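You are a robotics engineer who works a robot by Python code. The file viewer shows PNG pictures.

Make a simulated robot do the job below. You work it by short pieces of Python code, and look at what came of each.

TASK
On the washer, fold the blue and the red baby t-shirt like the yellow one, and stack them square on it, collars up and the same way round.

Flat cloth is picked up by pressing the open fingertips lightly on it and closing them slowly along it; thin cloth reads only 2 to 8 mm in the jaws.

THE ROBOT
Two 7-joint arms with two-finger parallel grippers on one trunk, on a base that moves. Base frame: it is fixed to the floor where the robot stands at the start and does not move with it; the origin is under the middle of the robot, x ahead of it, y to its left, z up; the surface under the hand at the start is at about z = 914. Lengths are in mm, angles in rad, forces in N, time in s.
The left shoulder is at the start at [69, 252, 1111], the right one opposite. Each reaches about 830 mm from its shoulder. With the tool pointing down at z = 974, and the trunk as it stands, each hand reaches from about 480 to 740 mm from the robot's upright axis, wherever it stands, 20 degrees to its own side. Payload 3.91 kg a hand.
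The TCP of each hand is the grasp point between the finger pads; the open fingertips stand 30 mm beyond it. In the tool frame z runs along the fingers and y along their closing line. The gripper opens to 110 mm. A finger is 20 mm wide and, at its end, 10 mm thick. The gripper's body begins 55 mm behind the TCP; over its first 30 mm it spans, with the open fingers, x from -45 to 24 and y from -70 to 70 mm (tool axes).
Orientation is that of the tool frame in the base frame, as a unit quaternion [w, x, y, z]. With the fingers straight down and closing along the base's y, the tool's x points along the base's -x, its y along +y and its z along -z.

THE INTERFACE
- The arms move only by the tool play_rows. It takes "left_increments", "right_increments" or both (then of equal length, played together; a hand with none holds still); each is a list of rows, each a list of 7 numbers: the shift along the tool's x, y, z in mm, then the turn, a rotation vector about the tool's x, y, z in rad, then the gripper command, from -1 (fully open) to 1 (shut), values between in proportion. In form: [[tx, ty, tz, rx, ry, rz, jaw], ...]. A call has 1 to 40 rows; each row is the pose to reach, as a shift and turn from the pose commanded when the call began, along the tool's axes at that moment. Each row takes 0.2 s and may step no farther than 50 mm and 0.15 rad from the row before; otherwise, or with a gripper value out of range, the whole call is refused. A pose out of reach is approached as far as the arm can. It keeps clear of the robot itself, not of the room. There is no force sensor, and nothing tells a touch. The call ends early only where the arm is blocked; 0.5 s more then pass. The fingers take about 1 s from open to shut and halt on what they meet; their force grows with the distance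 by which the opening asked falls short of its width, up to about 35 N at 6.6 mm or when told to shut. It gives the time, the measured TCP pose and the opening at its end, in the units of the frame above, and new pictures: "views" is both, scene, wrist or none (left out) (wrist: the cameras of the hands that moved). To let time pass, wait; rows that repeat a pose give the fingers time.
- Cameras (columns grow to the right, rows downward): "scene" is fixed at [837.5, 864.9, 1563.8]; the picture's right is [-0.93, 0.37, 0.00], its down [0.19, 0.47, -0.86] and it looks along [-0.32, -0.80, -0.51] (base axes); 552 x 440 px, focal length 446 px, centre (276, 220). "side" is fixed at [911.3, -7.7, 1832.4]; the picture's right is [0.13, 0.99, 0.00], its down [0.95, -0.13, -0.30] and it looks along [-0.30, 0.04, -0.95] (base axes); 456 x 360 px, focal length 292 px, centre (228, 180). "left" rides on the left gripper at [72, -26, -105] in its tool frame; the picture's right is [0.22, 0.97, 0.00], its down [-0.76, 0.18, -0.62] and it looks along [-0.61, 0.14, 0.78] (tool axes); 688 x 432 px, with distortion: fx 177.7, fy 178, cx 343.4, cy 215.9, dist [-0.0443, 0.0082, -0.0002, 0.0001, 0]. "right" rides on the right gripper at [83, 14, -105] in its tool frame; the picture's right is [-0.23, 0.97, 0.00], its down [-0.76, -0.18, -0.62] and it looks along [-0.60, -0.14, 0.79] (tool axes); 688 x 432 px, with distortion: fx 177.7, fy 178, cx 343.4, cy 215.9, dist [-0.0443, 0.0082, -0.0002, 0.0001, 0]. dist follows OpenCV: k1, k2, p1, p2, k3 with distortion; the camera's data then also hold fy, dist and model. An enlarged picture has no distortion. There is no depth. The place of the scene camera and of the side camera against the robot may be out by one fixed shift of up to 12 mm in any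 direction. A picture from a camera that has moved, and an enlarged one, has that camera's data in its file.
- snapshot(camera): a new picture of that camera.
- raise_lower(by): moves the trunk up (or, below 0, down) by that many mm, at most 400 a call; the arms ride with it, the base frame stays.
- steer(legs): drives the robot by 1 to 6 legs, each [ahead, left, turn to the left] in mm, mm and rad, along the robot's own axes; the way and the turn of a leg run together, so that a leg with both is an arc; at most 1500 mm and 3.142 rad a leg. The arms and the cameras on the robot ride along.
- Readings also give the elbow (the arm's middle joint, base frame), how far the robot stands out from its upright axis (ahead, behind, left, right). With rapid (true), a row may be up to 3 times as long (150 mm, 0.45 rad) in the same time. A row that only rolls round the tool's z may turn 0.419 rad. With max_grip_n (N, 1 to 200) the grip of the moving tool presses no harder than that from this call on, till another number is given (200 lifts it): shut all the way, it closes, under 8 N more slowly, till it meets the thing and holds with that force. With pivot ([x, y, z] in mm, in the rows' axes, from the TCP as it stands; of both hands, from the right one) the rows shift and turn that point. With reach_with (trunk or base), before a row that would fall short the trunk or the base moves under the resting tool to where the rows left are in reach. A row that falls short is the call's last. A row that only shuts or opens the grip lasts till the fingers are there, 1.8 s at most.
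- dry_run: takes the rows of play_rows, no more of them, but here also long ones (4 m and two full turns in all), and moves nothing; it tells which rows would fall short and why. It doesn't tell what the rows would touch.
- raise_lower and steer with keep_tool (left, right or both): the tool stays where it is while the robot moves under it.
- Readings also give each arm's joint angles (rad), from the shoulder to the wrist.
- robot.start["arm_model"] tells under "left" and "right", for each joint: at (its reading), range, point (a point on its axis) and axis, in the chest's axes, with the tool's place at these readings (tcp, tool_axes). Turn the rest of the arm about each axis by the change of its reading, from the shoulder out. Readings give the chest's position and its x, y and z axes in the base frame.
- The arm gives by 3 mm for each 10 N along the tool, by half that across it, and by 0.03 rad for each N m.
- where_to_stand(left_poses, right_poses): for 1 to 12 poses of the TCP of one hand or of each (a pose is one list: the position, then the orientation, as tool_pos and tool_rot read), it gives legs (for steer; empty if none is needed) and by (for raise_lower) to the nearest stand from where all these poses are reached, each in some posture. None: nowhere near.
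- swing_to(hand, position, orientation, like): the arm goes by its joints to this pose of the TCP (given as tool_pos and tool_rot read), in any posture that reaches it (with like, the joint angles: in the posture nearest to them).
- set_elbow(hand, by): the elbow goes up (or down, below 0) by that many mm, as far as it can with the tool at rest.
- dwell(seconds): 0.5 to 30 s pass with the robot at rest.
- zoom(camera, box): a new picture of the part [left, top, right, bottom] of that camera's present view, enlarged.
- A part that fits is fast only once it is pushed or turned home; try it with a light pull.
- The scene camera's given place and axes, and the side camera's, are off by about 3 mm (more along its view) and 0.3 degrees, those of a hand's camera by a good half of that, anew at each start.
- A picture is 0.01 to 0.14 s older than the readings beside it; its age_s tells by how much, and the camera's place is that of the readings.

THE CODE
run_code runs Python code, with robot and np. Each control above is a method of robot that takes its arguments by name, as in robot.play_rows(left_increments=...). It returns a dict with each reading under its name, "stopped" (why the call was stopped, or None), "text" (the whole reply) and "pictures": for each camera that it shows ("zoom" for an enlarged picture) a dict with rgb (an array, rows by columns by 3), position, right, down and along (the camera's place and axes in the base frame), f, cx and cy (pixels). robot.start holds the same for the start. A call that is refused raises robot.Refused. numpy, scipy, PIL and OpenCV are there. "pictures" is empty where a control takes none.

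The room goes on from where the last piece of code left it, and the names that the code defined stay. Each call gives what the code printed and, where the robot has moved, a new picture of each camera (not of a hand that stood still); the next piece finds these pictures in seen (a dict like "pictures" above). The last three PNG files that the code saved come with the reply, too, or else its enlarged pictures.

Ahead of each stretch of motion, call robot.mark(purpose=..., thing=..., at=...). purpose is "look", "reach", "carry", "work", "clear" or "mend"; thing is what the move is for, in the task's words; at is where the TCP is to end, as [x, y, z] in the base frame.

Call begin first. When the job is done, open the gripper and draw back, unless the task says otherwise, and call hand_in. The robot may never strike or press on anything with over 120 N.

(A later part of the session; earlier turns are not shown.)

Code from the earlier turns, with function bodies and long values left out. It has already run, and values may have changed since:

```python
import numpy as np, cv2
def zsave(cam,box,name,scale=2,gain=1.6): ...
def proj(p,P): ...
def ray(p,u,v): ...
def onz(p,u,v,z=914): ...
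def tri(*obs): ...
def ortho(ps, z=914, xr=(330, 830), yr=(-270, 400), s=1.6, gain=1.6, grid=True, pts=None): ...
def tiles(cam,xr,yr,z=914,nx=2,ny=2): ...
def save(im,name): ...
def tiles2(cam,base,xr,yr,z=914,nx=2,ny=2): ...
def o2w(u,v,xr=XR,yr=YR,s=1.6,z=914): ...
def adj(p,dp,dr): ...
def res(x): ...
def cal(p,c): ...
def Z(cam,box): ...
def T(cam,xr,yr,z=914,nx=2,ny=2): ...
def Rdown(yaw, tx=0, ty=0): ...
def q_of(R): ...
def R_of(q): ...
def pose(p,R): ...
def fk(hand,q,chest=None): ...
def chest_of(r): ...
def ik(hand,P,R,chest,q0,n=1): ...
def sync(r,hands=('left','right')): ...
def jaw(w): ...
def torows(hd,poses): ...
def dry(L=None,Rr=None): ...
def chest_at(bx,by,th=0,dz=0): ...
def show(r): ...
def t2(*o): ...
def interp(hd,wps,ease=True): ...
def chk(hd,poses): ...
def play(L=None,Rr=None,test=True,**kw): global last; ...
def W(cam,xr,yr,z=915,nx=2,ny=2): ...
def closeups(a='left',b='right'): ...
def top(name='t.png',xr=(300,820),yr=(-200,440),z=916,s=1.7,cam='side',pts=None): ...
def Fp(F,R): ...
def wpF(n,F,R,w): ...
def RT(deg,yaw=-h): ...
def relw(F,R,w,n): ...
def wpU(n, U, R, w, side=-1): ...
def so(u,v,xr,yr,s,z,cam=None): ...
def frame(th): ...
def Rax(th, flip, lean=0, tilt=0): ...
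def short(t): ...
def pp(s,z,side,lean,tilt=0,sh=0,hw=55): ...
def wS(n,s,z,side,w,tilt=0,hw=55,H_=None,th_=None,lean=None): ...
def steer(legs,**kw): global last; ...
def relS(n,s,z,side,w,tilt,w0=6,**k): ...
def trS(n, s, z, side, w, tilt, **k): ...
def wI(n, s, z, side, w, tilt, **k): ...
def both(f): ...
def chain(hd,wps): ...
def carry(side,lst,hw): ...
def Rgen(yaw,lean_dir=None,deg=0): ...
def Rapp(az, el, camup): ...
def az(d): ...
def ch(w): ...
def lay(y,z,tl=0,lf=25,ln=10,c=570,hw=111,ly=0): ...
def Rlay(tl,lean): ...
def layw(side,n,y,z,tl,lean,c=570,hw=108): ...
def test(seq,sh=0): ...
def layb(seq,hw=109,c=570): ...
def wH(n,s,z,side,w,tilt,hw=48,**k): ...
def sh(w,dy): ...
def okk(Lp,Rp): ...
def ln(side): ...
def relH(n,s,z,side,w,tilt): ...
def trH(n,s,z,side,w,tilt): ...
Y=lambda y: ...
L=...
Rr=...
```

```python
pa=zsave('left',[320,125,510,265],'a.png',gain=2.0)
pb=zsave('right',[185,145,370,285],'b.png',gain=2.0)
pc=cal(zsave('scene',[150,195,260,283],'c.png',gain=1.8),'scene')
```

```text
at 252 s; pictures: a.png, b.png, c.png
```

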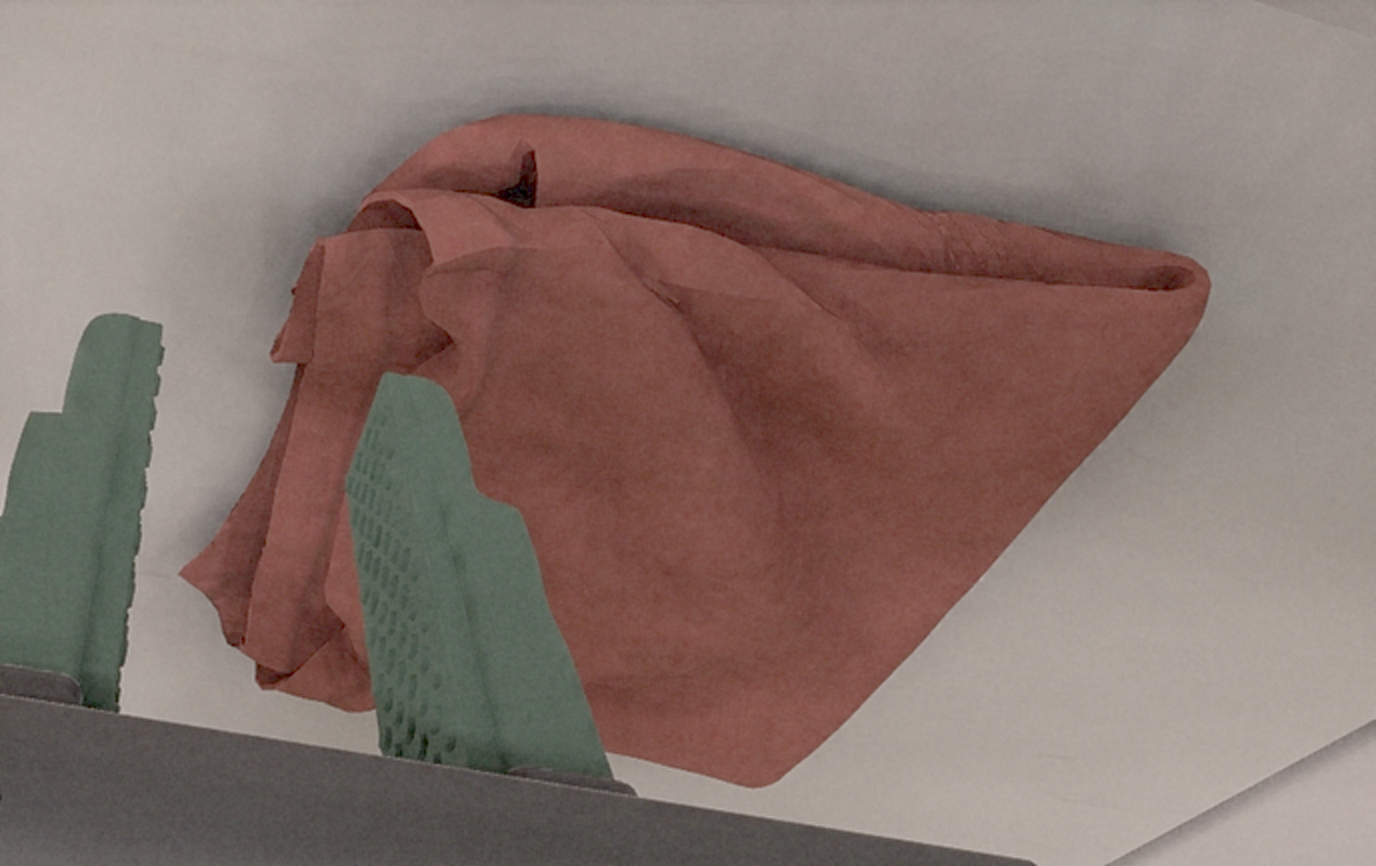

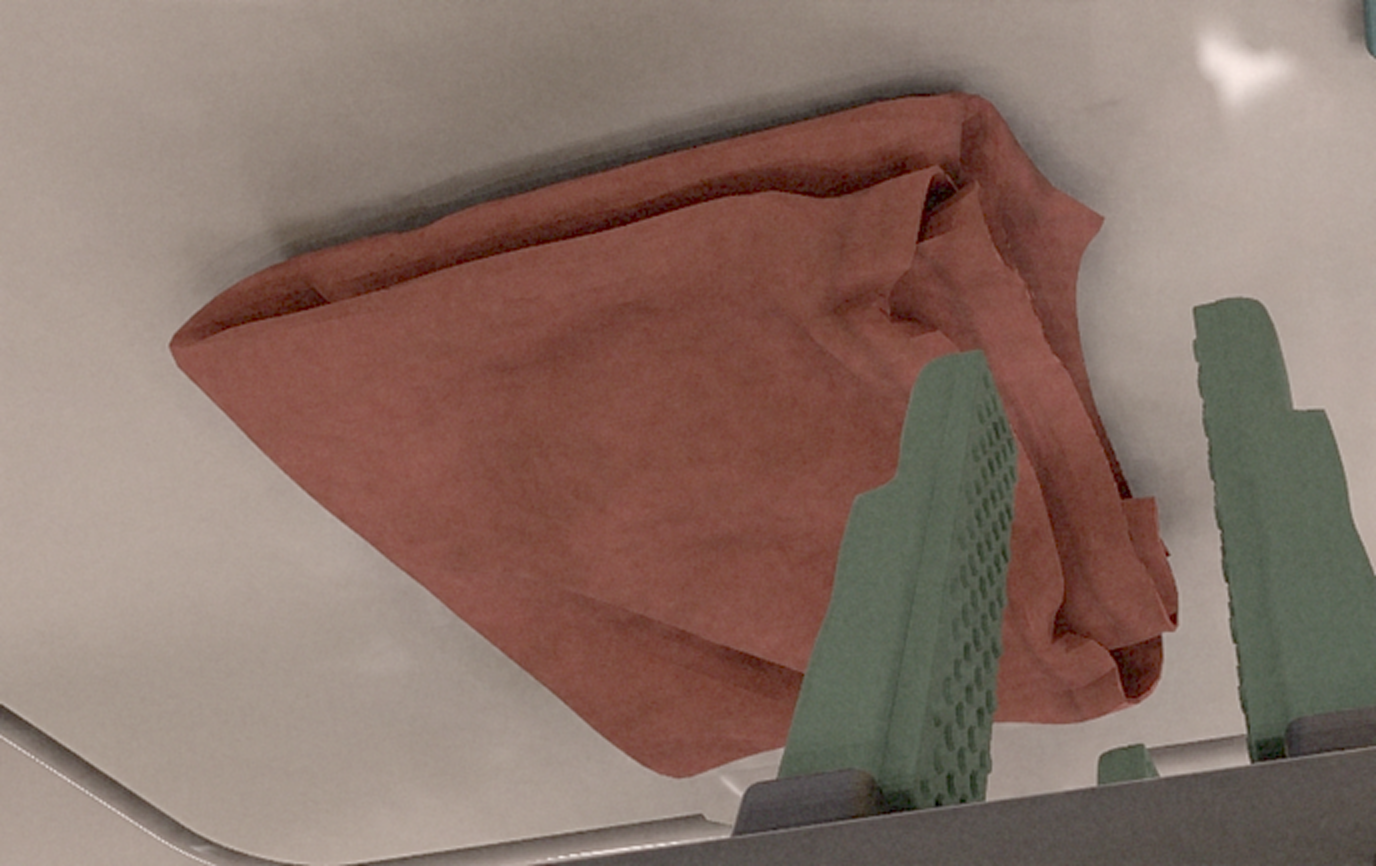

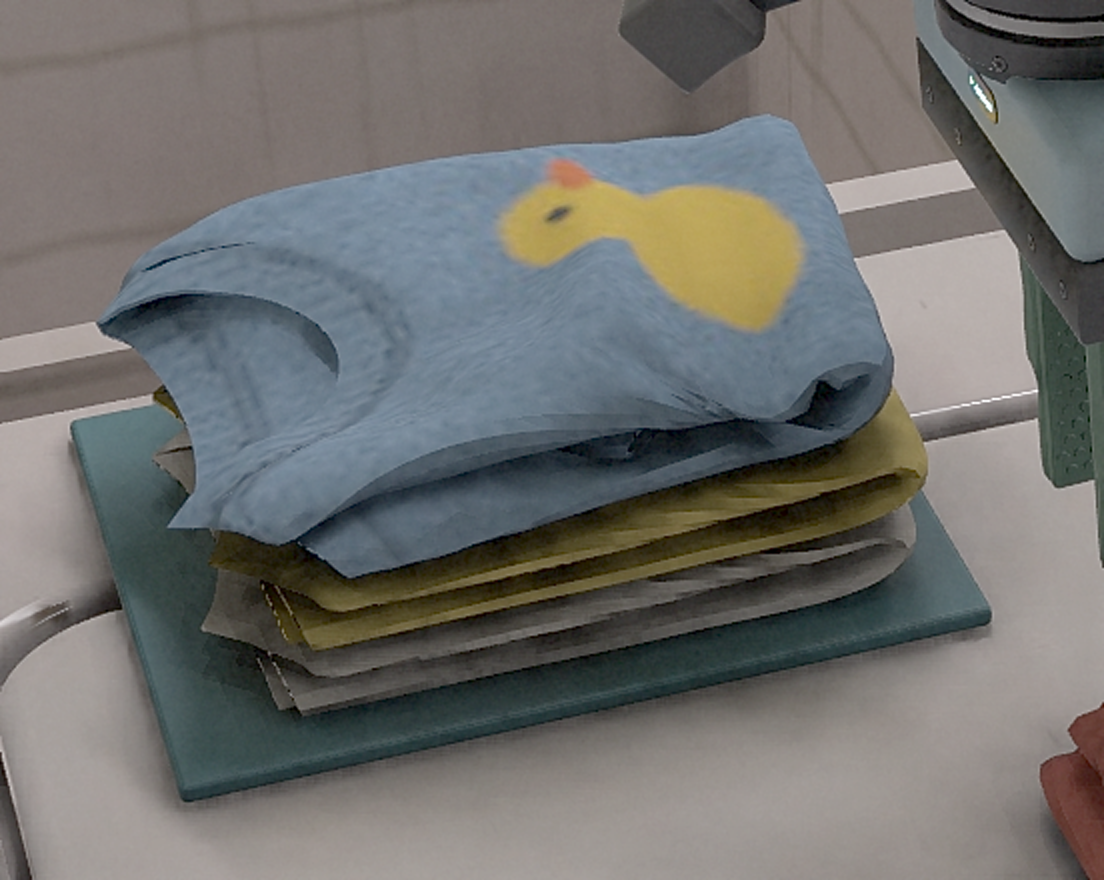

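```python
pd=cal(zsave('side',[155,152,245,232],'a.png',gain=1.8),'side')
print(pd['rgb'].shape)
```

```text
(360, 456, 3)
at 252 s; pictures: a.png
```

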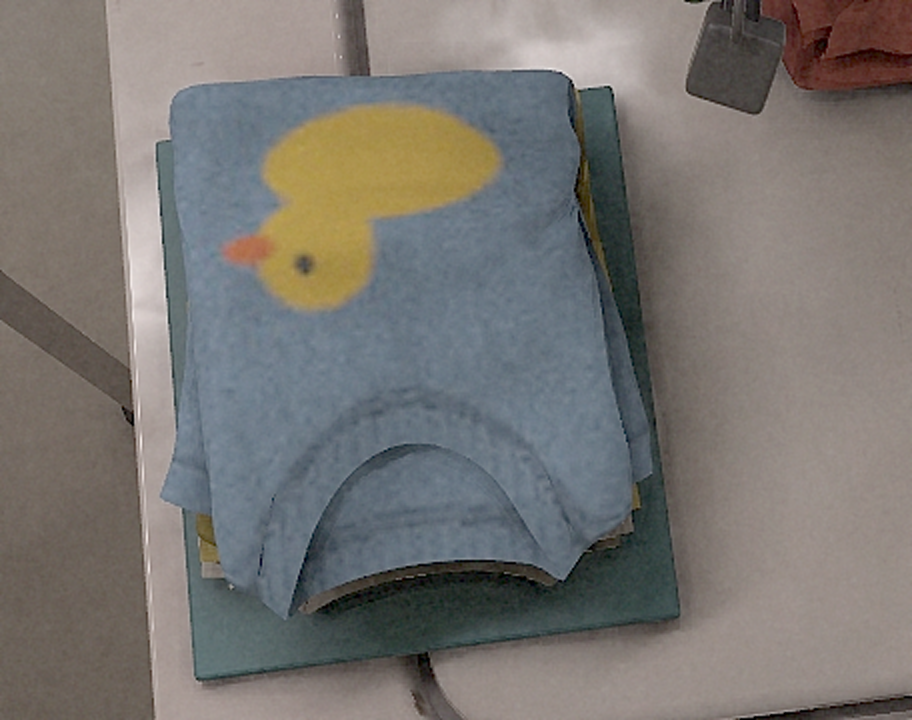

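```python
for n,a,b in [('eye',(304,264),(557,214)),('beak',(247,250),(567,175)),('tail',(501,160),(762,330)),('collar front',(418,443),(340,365)),('tip -y',(289,617),(98,326)),('tip +y',(562,582),(168,528)),('hem +y',(652,472),(348,577)),('nose -y',(178,92),(785,120)),('nose +y',(568,76),(888,352)),('board',(679,617),(184,797))]:
    print(n,t2((pd,*a),(pc,*b)))
top('t.png',xr=(520,800),yr=(-220,40),z=975,s=3.4)
```

```text
eye (array([ 642.7, -114.8,  988.8]), [0.0, 0.0])
beak (array([ 635.4, -133.3,  988.9]), [0.1, 0.1])
tail (array([611.2, -45.5, 985.6]), [2.3, 2.3])
collar front (array([705.7, -84.1, 976.1]), [0.0, 0.0])
tip -y (array([ 757.2, -132.3,  971.5]), [0.1, 0.1])
tip +y (array([756.3, -42.4, 966.8]), [0.3, 0.3])
hem +y (array([722. ,  -8.2, 965.5]), [1.4, 1.4])
nose -y (array([ 572.1, -153.3,  981.5]), [0.6, 0.6])
nose +y (array([586.3, -19.3, 989.2]), [1.4, 1.4])
board (array([765. ,  -5.1, 916.7]), [0.1, 0.1])
at 252 s; pictures: t.png
```

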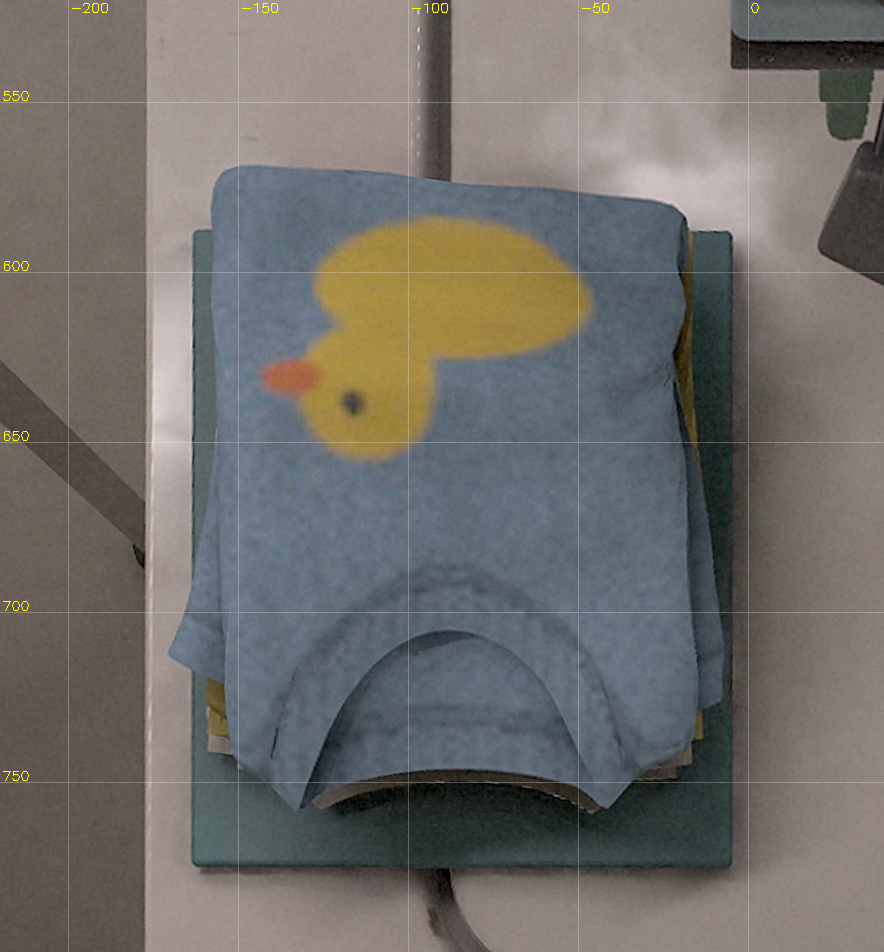

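```python
H=np.array([501.,0,0]); th=0.
robot.mark(purpose="reach",thing="folded red baby t-shirt",at=[501,215,995])
L=interp('left',[wI(3,100,990,-1,38,4,hw=51),wI(4,192,968,-1,42,9,hw=51)])
Rr=interp('right',[wI(3,100,990,1,40,4,hw=51),wI(4,193,968,1,46,9,hw=51)])
print(chk('left',L),chk('right',Rr))
play(L,Rr)
a=ortho(W('left',(400,540),(140,260),928,1,1),z=928,xr=(400,540),yr=(140,260),s=5,pts=[(440,192),(460,192),(440,233),(460,233)])
b=ortho(W('right',(470,610),(140,260),928,1,1),z=928,xr=(470,610),yr=(140,260),s=5,pts=[(542,193),(562,193),(542,238),(562,238)])
save(np.hstack([a,b]),'c.png')
top('t.png',xr=(380,680),yr=(-10,300),z=935,s=3)
```

```text
(np.float64(32.7), 0.026) (np.float64(33.4), 0.029)
left cmd [446.3 217.4 994.1] meas [446.0, 217.0, 994.0] rot err [-0.001, -0.0, 0.0] w 42.2 q [ 2.35  0.53 -1.65  2.05  1.69 -1.35  1.53]
right cmd [552.  220.4 994. ] meas [551.9, 219.4, 994.1] rot err [0.003, -0.004, -0.006] w 45.5 q [ 2.37 -0.16 -1.82  1.02 -1.24  1.62  1.12]
t 254.4 chest [62.6, 157.4, 1121.6]
at 254 s; pictures: scene, right, left, side, c.png, t.png
```

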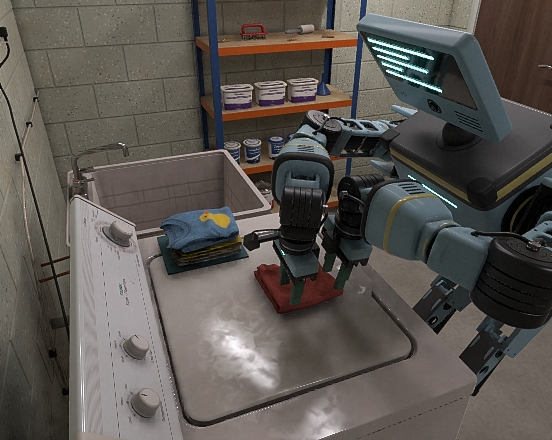

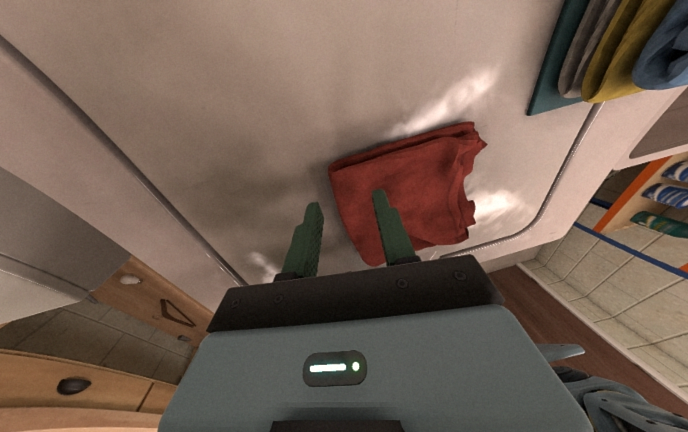

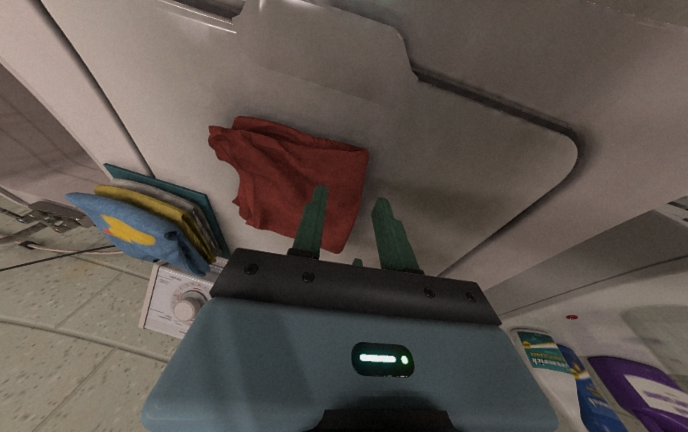

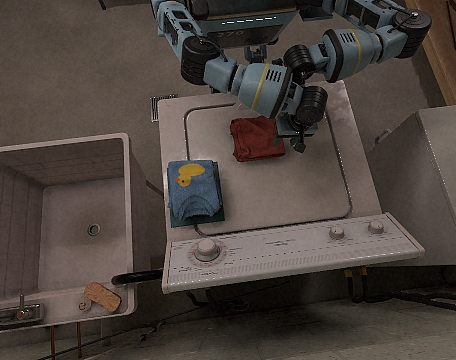

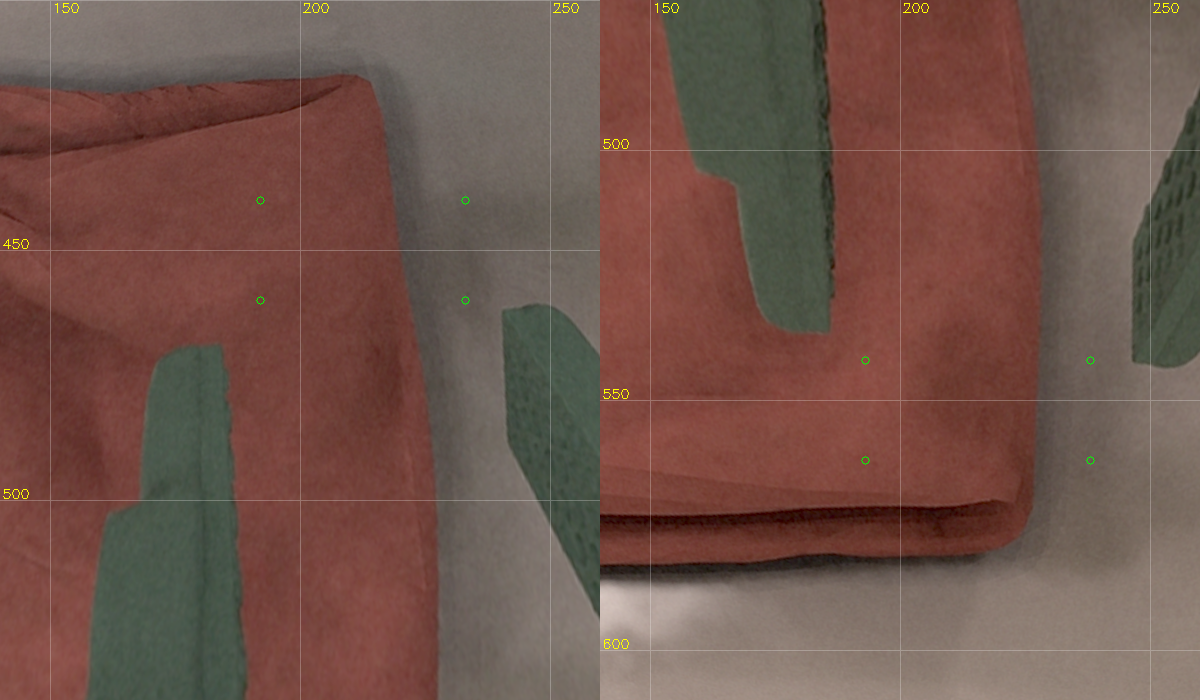

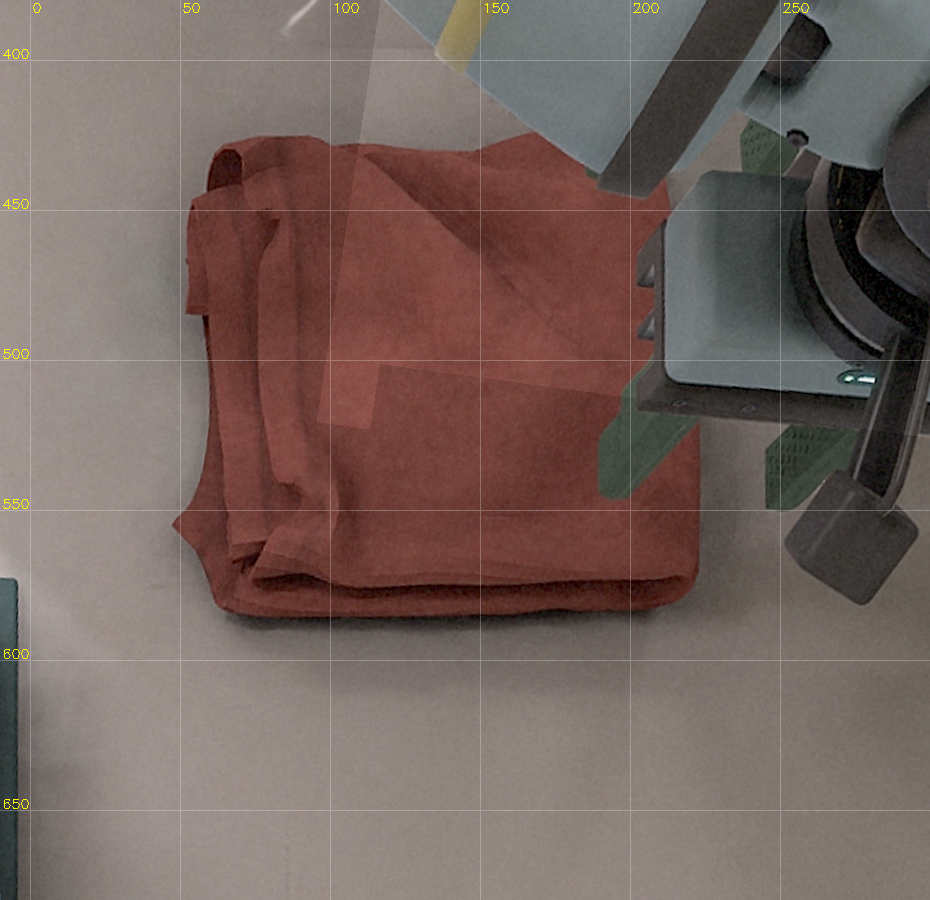

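```python
robot.mark(purpose="reach",thing="folded red baby t-shirt",at=[501,203,947])
L=interp('left',[wI(5,192,919,-1,41,9,hw=51),wI(8,192,915.5,-1,7,12,hw=51),wI(2,192,915.5,-1,0,12,hw=51)])
Rr=interp('right',[wI(5,195,918.5,1,45,8.5,hw=51),wI(8,195,915,1,7,12,hw=51),wI(2,195,915,1,0,12,hw=51)])
# keep the TCP where the jaws meet the cloth
for ps in (L,Rr):
    for k in (-2,-1): ps[k]=(ps[-3][0],ps[-3][1],ps[k][2])
play(L,Rr)
closeups()
p=zsave('scene',[235,225,375,337],'s.png')
```

```text
left cmd [446.3 201.6 943.9] meas [445.8, 201.5, 946.6] rot err [-0.002, -0.004, 0.004] w 6.3 q [ 2.25  0.51 -1.7   2.06  1.56 -1.24  1.58]
right cmd [552.  204.7 943.6] meas [551.6, 204.4, 947.3] rot err [0.001, 0.002, -0.002] w 7.6 q [ 2.3  -0.14 -1.88  1.06 -1.29  1.58  1.14]
t 257.9 chest [61.0, 157.7, 1121.6]
at 258 s; pictures: scene, right, left, side, w.png, s.png
```

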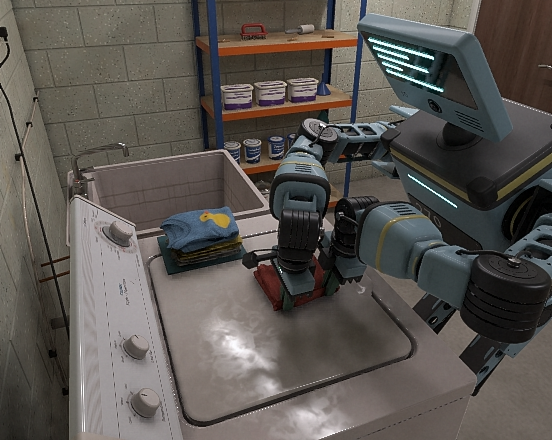

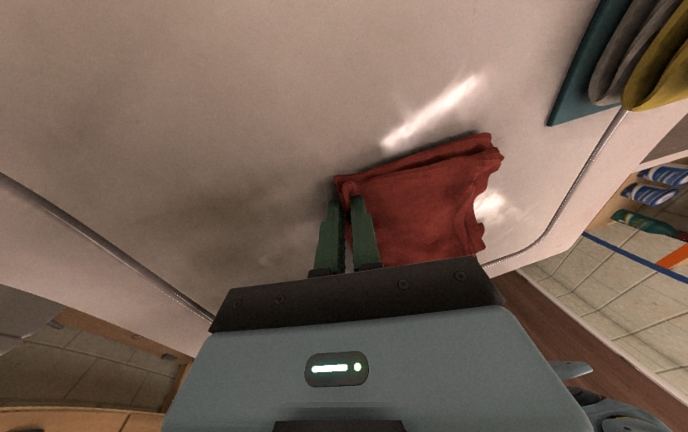

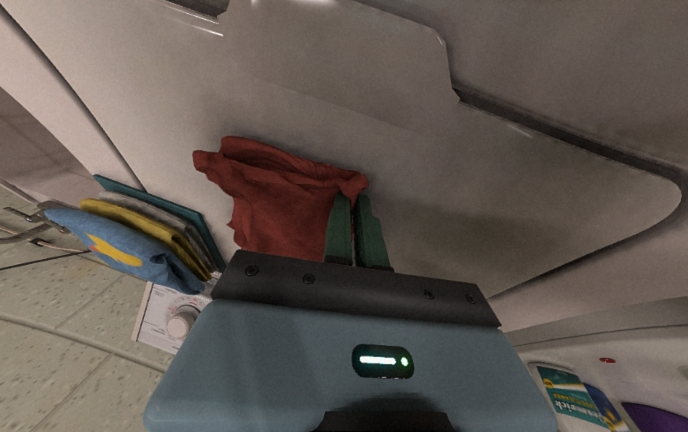

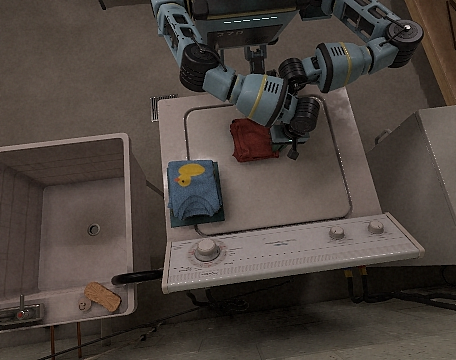

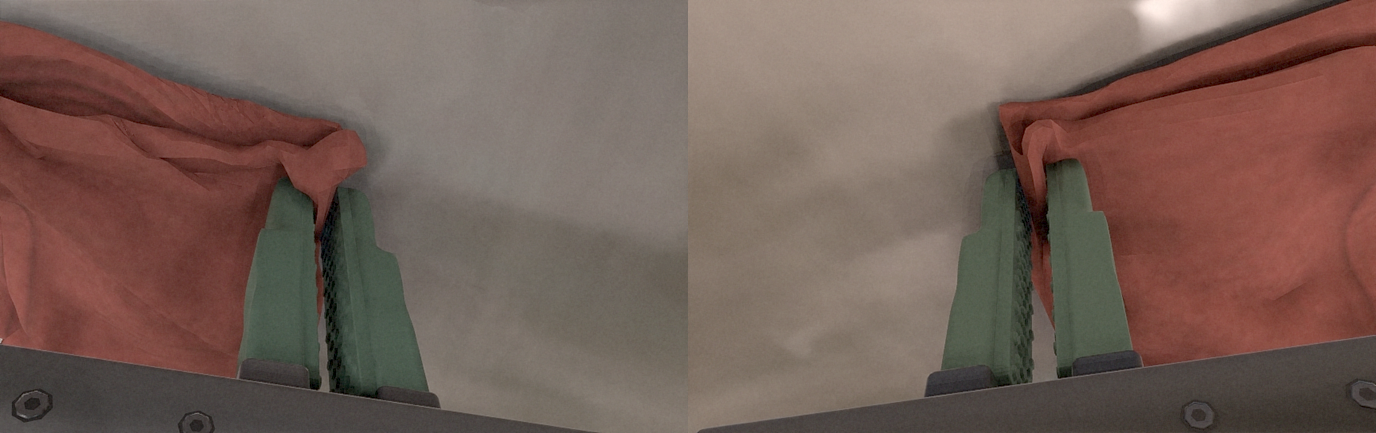

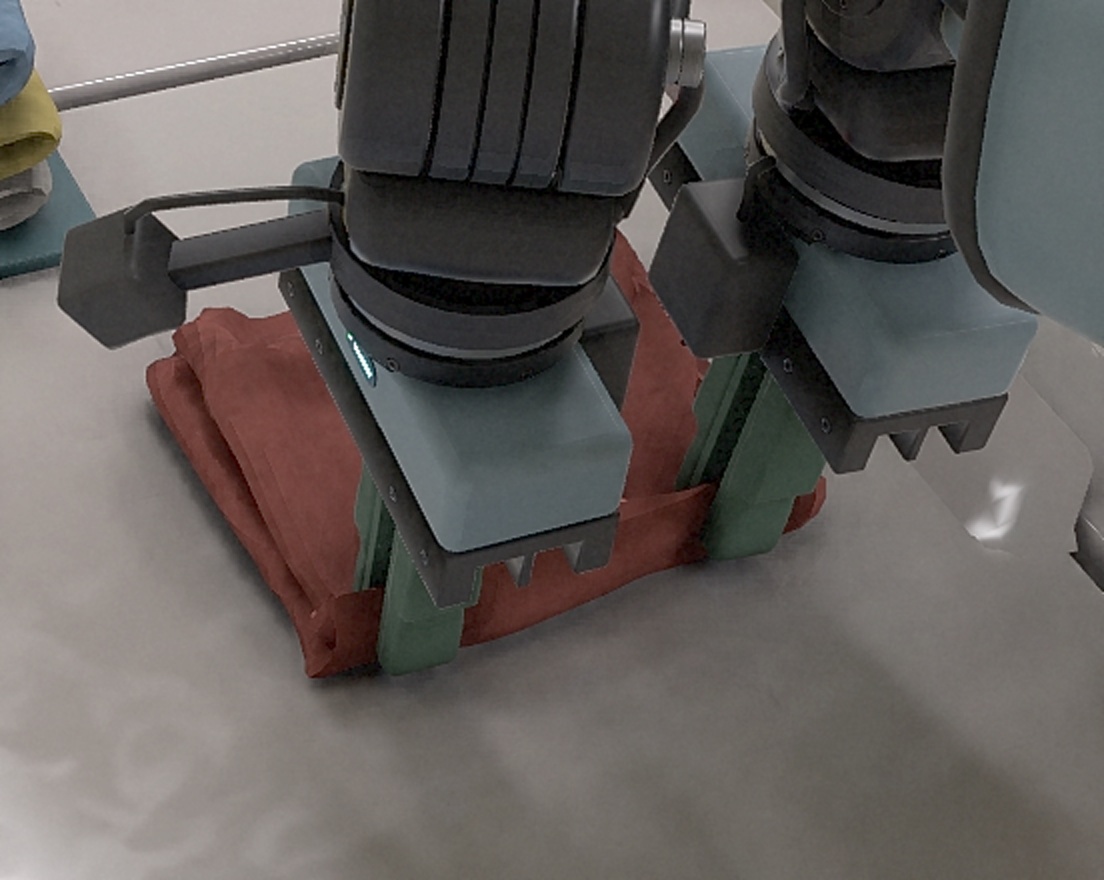

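```python
def cp(side,lst): return [(w[1],w[2],1.) for w in carry(side,lst,51)]
lift=[(3,0,(501,182,),975,8),(3,0,(503,152),1040,2),(3,-12,(520,142),1100,-3),(4,-42,(570,150),1140,-10),(4,-72,(630,156),1160,-18),(3,-90,(680,158),1165,-26)]
land=[(1,-90,(755,158),1150,-35),(1,-90,(761,158),1115,-35),(1,-90,(754,158),1098,-33),(1,-90,(725,158),1093,-28),(1,-90,(690,158),1085,-24),(1,-90,(655,158),1062,-24),(1,-90,(626,158),1033,-26),(1,-92,(600,158),1000,-28),(1,-92,(585,158),1000,-35),(1,-92,(560,158),1050,-25)]
print(dry(cp(-1,lift+land),cp(1,lift+land))['text'])
```

```text
every row is in reach
at 258 s; pictures: scene, side
```

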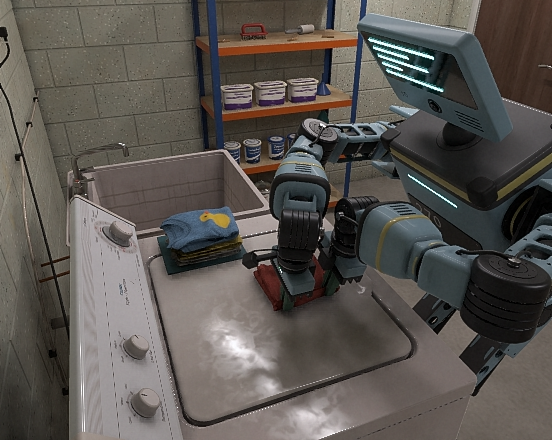

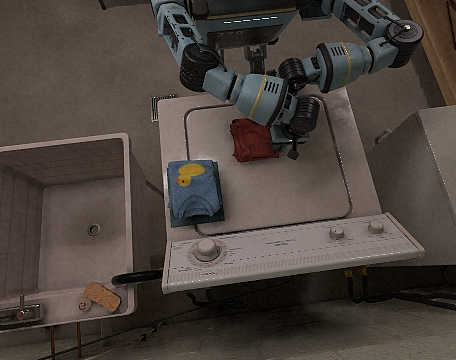

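```python
robot.mark(purpose="carry",thing="folded red baby t-shirt",at=[590,-82,1028])
lift=[(3,0,(501,182,),975,8),(3,0,(503,152),1040,2),(3,-12,(520,142),1100,-3),(5,-42,(570,150),1140,-10),(5,-72,(630,156),1160,-18),(4,-90,(680,158),1165,-26)]
L=interp('left',carry(-1,lift,51)); Rr=interp('right',carry(1,lift,51))
print(chk('left',L),chk('right',Rr))
play(L,Rr)
pc=cal(zsave('scene',[160,130,340,274],'s.png',gain=1.8),'scene')
pd=cal(zsave('side',[200,100,330,220],'a.png',gain=1.8),'side')
closeups()
```

```text
(np.float64(26.3), 0.108) (np.float64(26.5), 0.108)
left cmd [ 666.9  212.7 1191.8] meas [668.3, 212.0, 1192.0] rot err [0.005, -0.001, 0.002] w 5.3 q [ 2.49  0.18 -1.48  1.01  1.57 -1.53 -0.74]
right cmd [ 666.8  107.  1192. ] meas [667.4, 105.4, 1192.2] rot err [-0.001, 0.002, -0.0] w 6.9 q [ 2.69  0.08 -1.91  0.93 -1.24  1.41  2.37]
t 263.2 chest [62.3, 157.1, 1122.2]
at 264 s; pictures: scene, right, left, side, s.png, a.png, w.png
```

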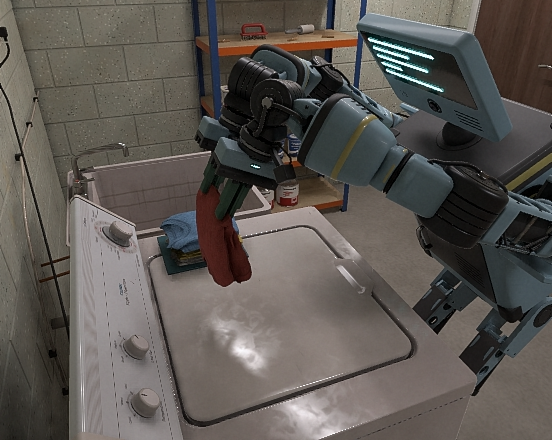

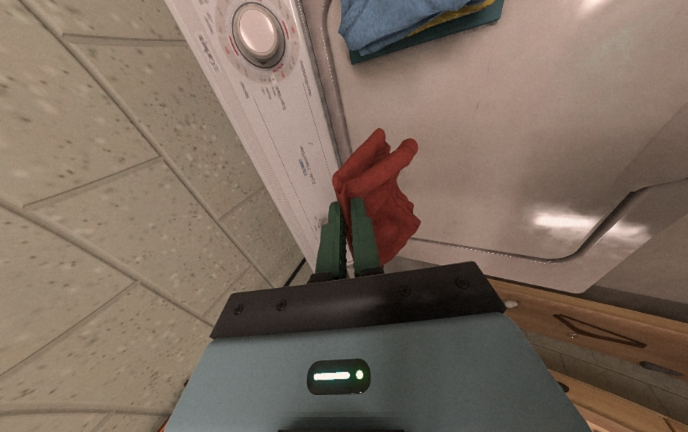

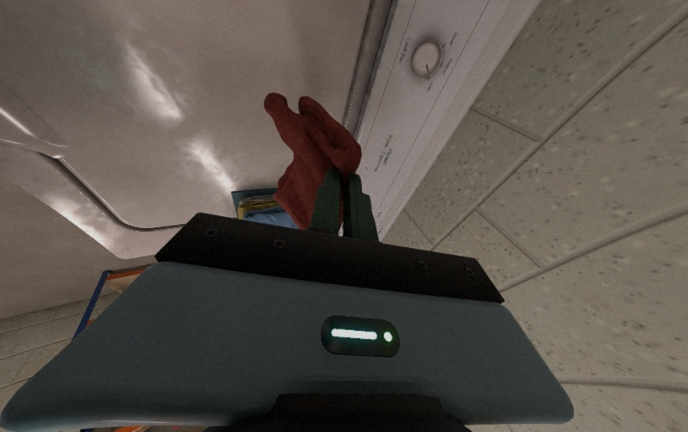

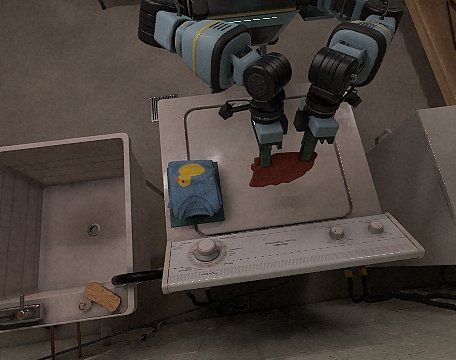

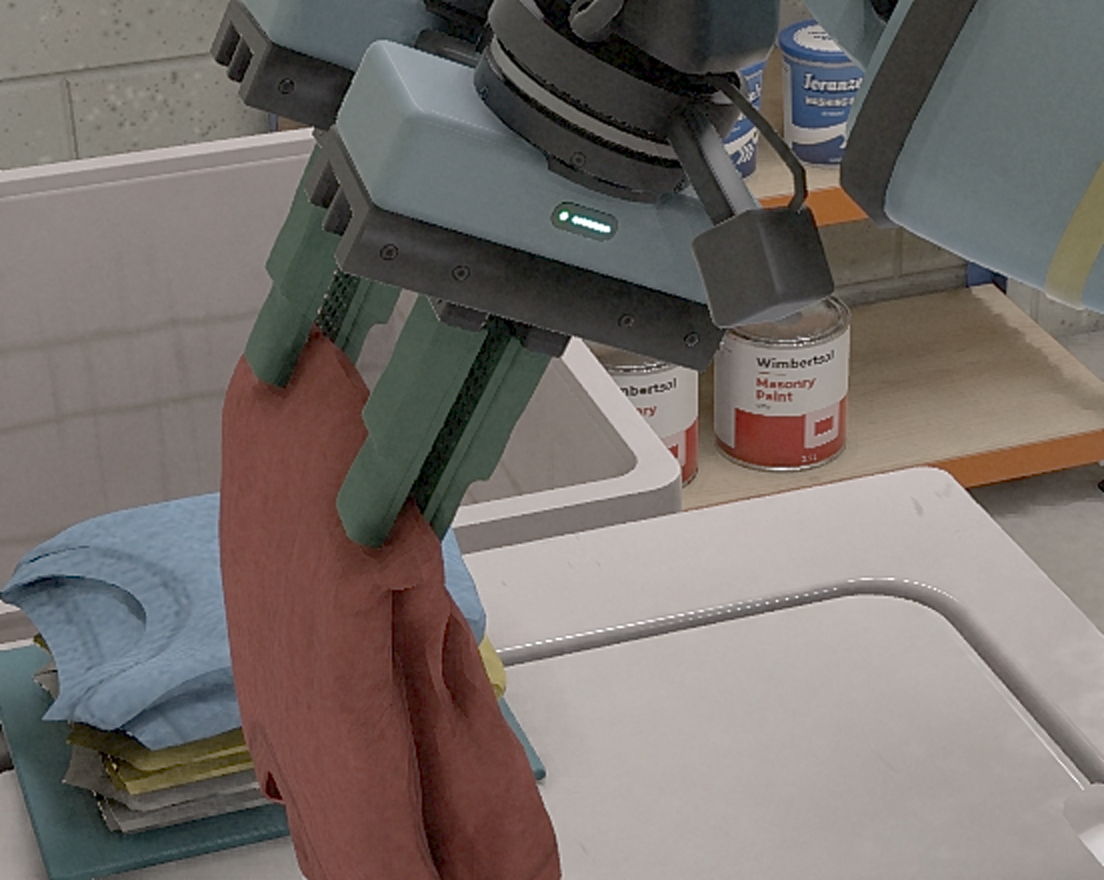

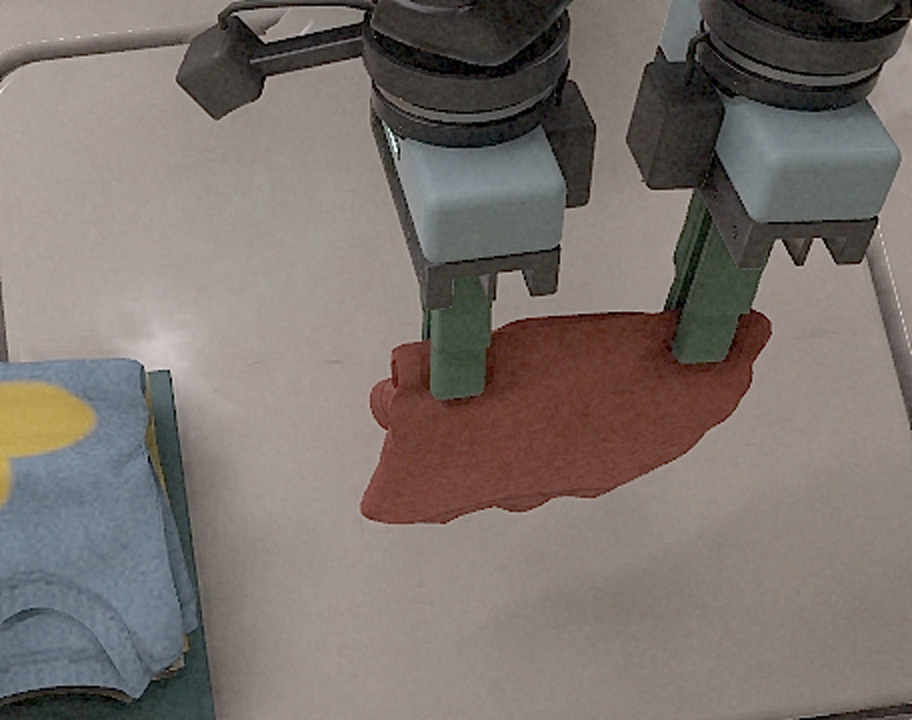

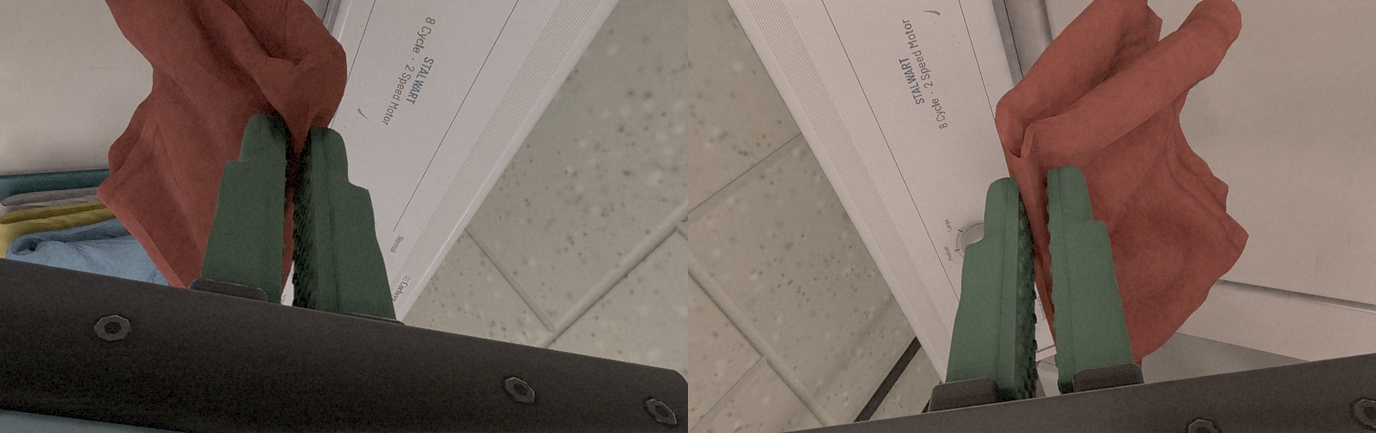

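```python
pc=cal(zsave('scene',[175,200,285,295],'s.png',gain=2.0),'scene')
pl=zsave('left',[240,80,380,220],'a.png',gain=2.2)
pr=zsave('right',[320,115,440,265],'b.png',gain=2.0)
```

```text
at 266 s; pictures: s.png, a.png, b.png
```

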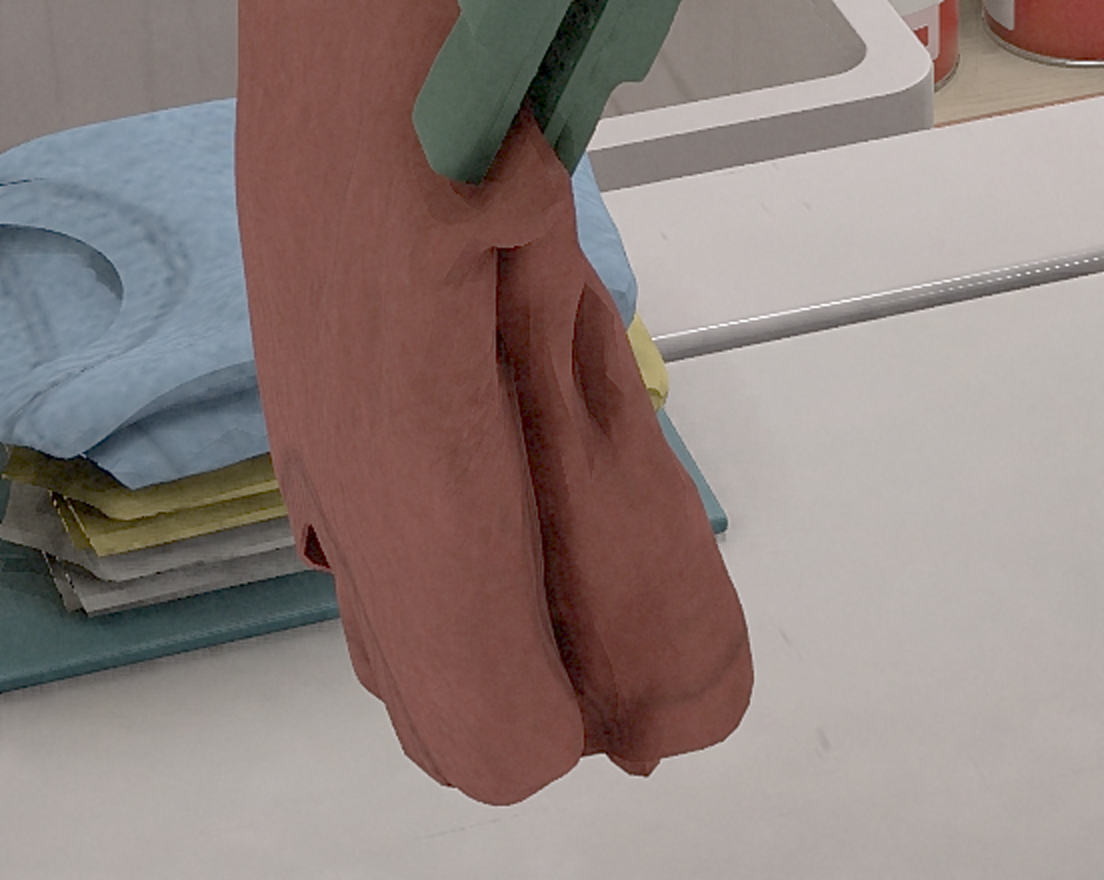

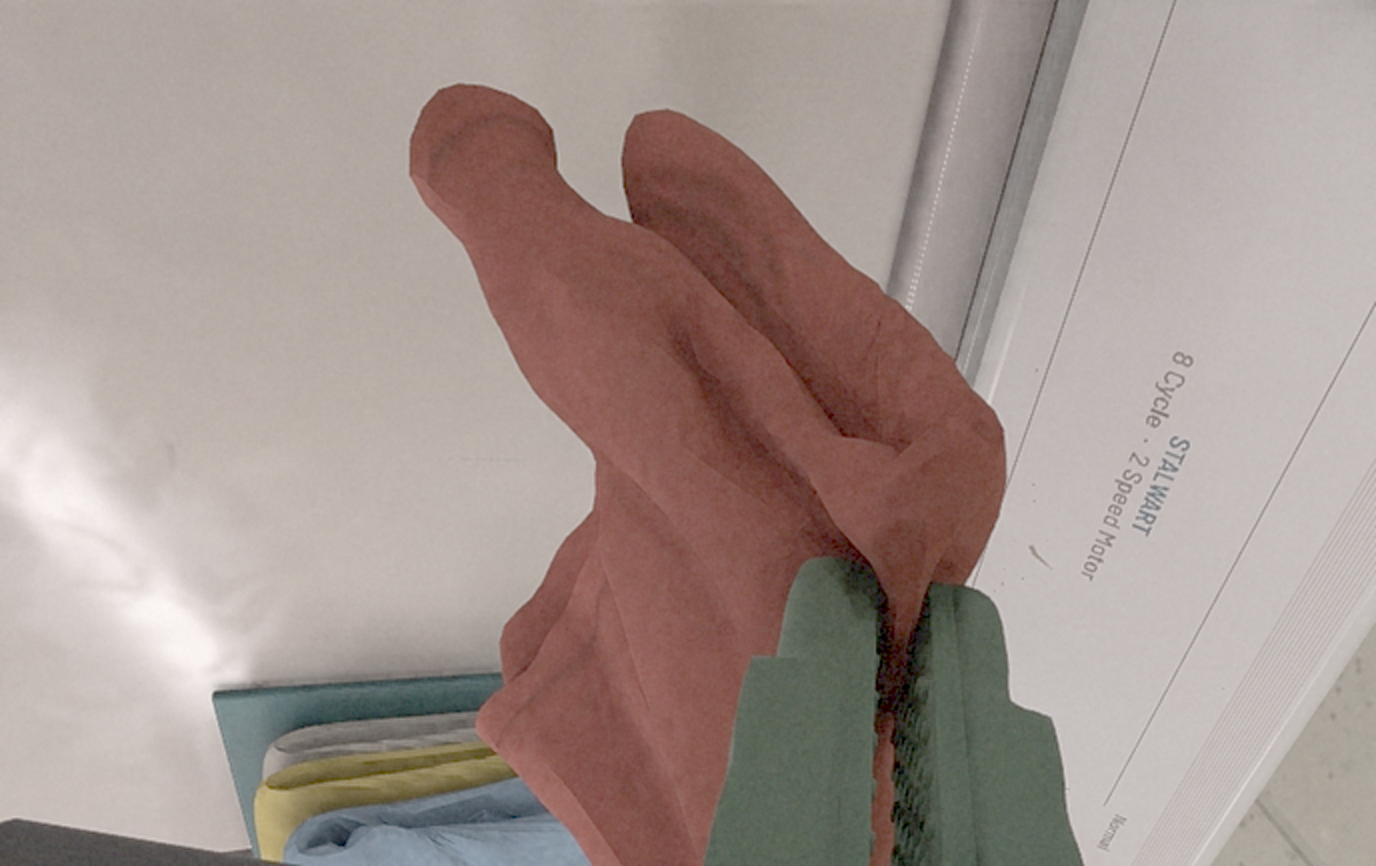

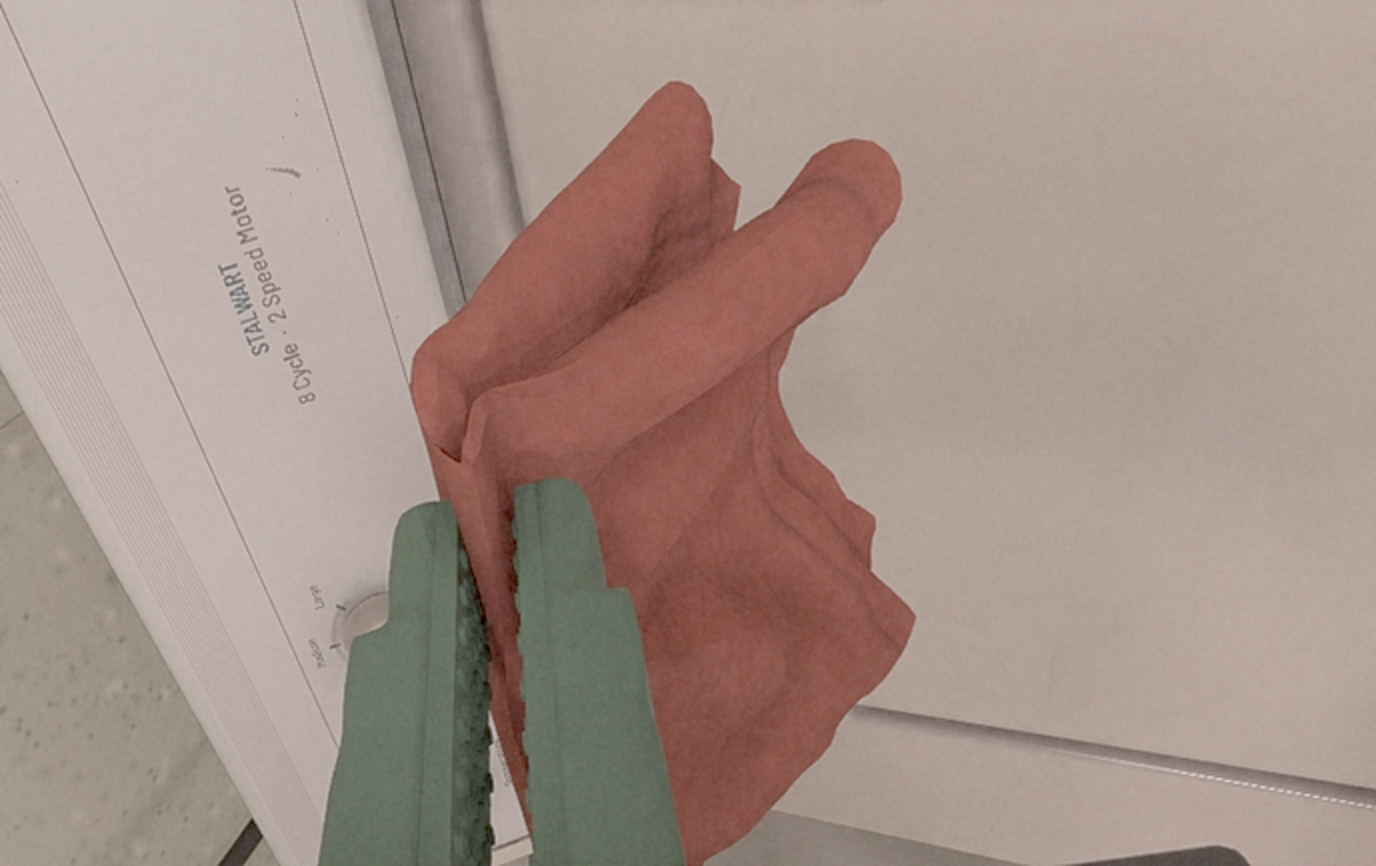

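```python
print('shoulder +y',t2((pc,510,800),(pl,660,111)))
print('hem +y',t2((pc,700,745),(pl,465,85)))
print('hem +y (right cam)',t2((pc,748,690),(pr,914,617)))
print('hem tip',t2((pc,648,775),(pr,875,517)))
print('shoulder -y',t2((pd,372,510),(pr,677,82)))
print('hem -y',t2((pd,373,405),(pr,860,140)))
```

```text
shoulder +y (array([ 684.3,  234. , 1036.6]), [4.2, 4.2])
hem +y (array([ 646.9,  235.9, 1042. ]), [2.4, 2.4])
hem +y (right cam) (array([ 634.2,  221.6, 1042.7]), [0.2, 0.2])
hem tip (array([ 650.5,  207.3, 1015.1]), [1.6, 1.6])
shoulder -y (array([ 692.3,   78.9, 1026.3]), [2.8, 2.8])
hem -y (array([ 647.4,   86.8, 1049.6]), [0.6, 0.6])
at 266 s; pictures: none, as the robot has not moved
```

```python
steer([[0,-241,0]])
seq=[(4,-90,(750,-82),1160,-33),(2,-90,(772,-82),1140,-36)]
L=interp('left',carry(-1,seq,51)); Rr=interp('right',carry(1,seq,51))
print(chk('left',L),chk('right',Rr))
play(L,Rr)
pc=cal(zsave('scene',[135,150,275,285],'s.png',gain=2.0),'scene')
pd=cal(zsave('side',[145,140,255,245],'a.png',gain=1.8),'side')
pl=zsave('left',[200,70,420,260],'b.png',gain=2.2)
```

```text
steer None [8.0, -83.6, -0.01] [60.6, -85.2, 1122.2] [665.8, -34.3, 1191.8] [665.3, -140.8, 1191.8] 5.3 6.9
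(np.float64(22.8), 0.031) (np.float64(23.0), 0.031)
left cmd [ 754.5  -27.3 1164.1] meas [753.9, -27.9, 1164.1] rot err [-0.005, 0.001, -0.002] w 5.0 q [ 2.39  0.06 -1.49  0.7   1.43 -1.3  -0.94]
right cmd [ 754.4 -133.  1164.3] meas [753.8, -133.0, 1163.8] rot err [0.003, 0.003, 0.004] w 6.9 q [ 2.51 -0.13 -1.94  0.47 -1.34  1.24  2.15]
t 271.5 chest [60.7, -85.3, 1122.2]
at 272 s; pictures: scene, right, left, side, s.png, a.png, b.png
```

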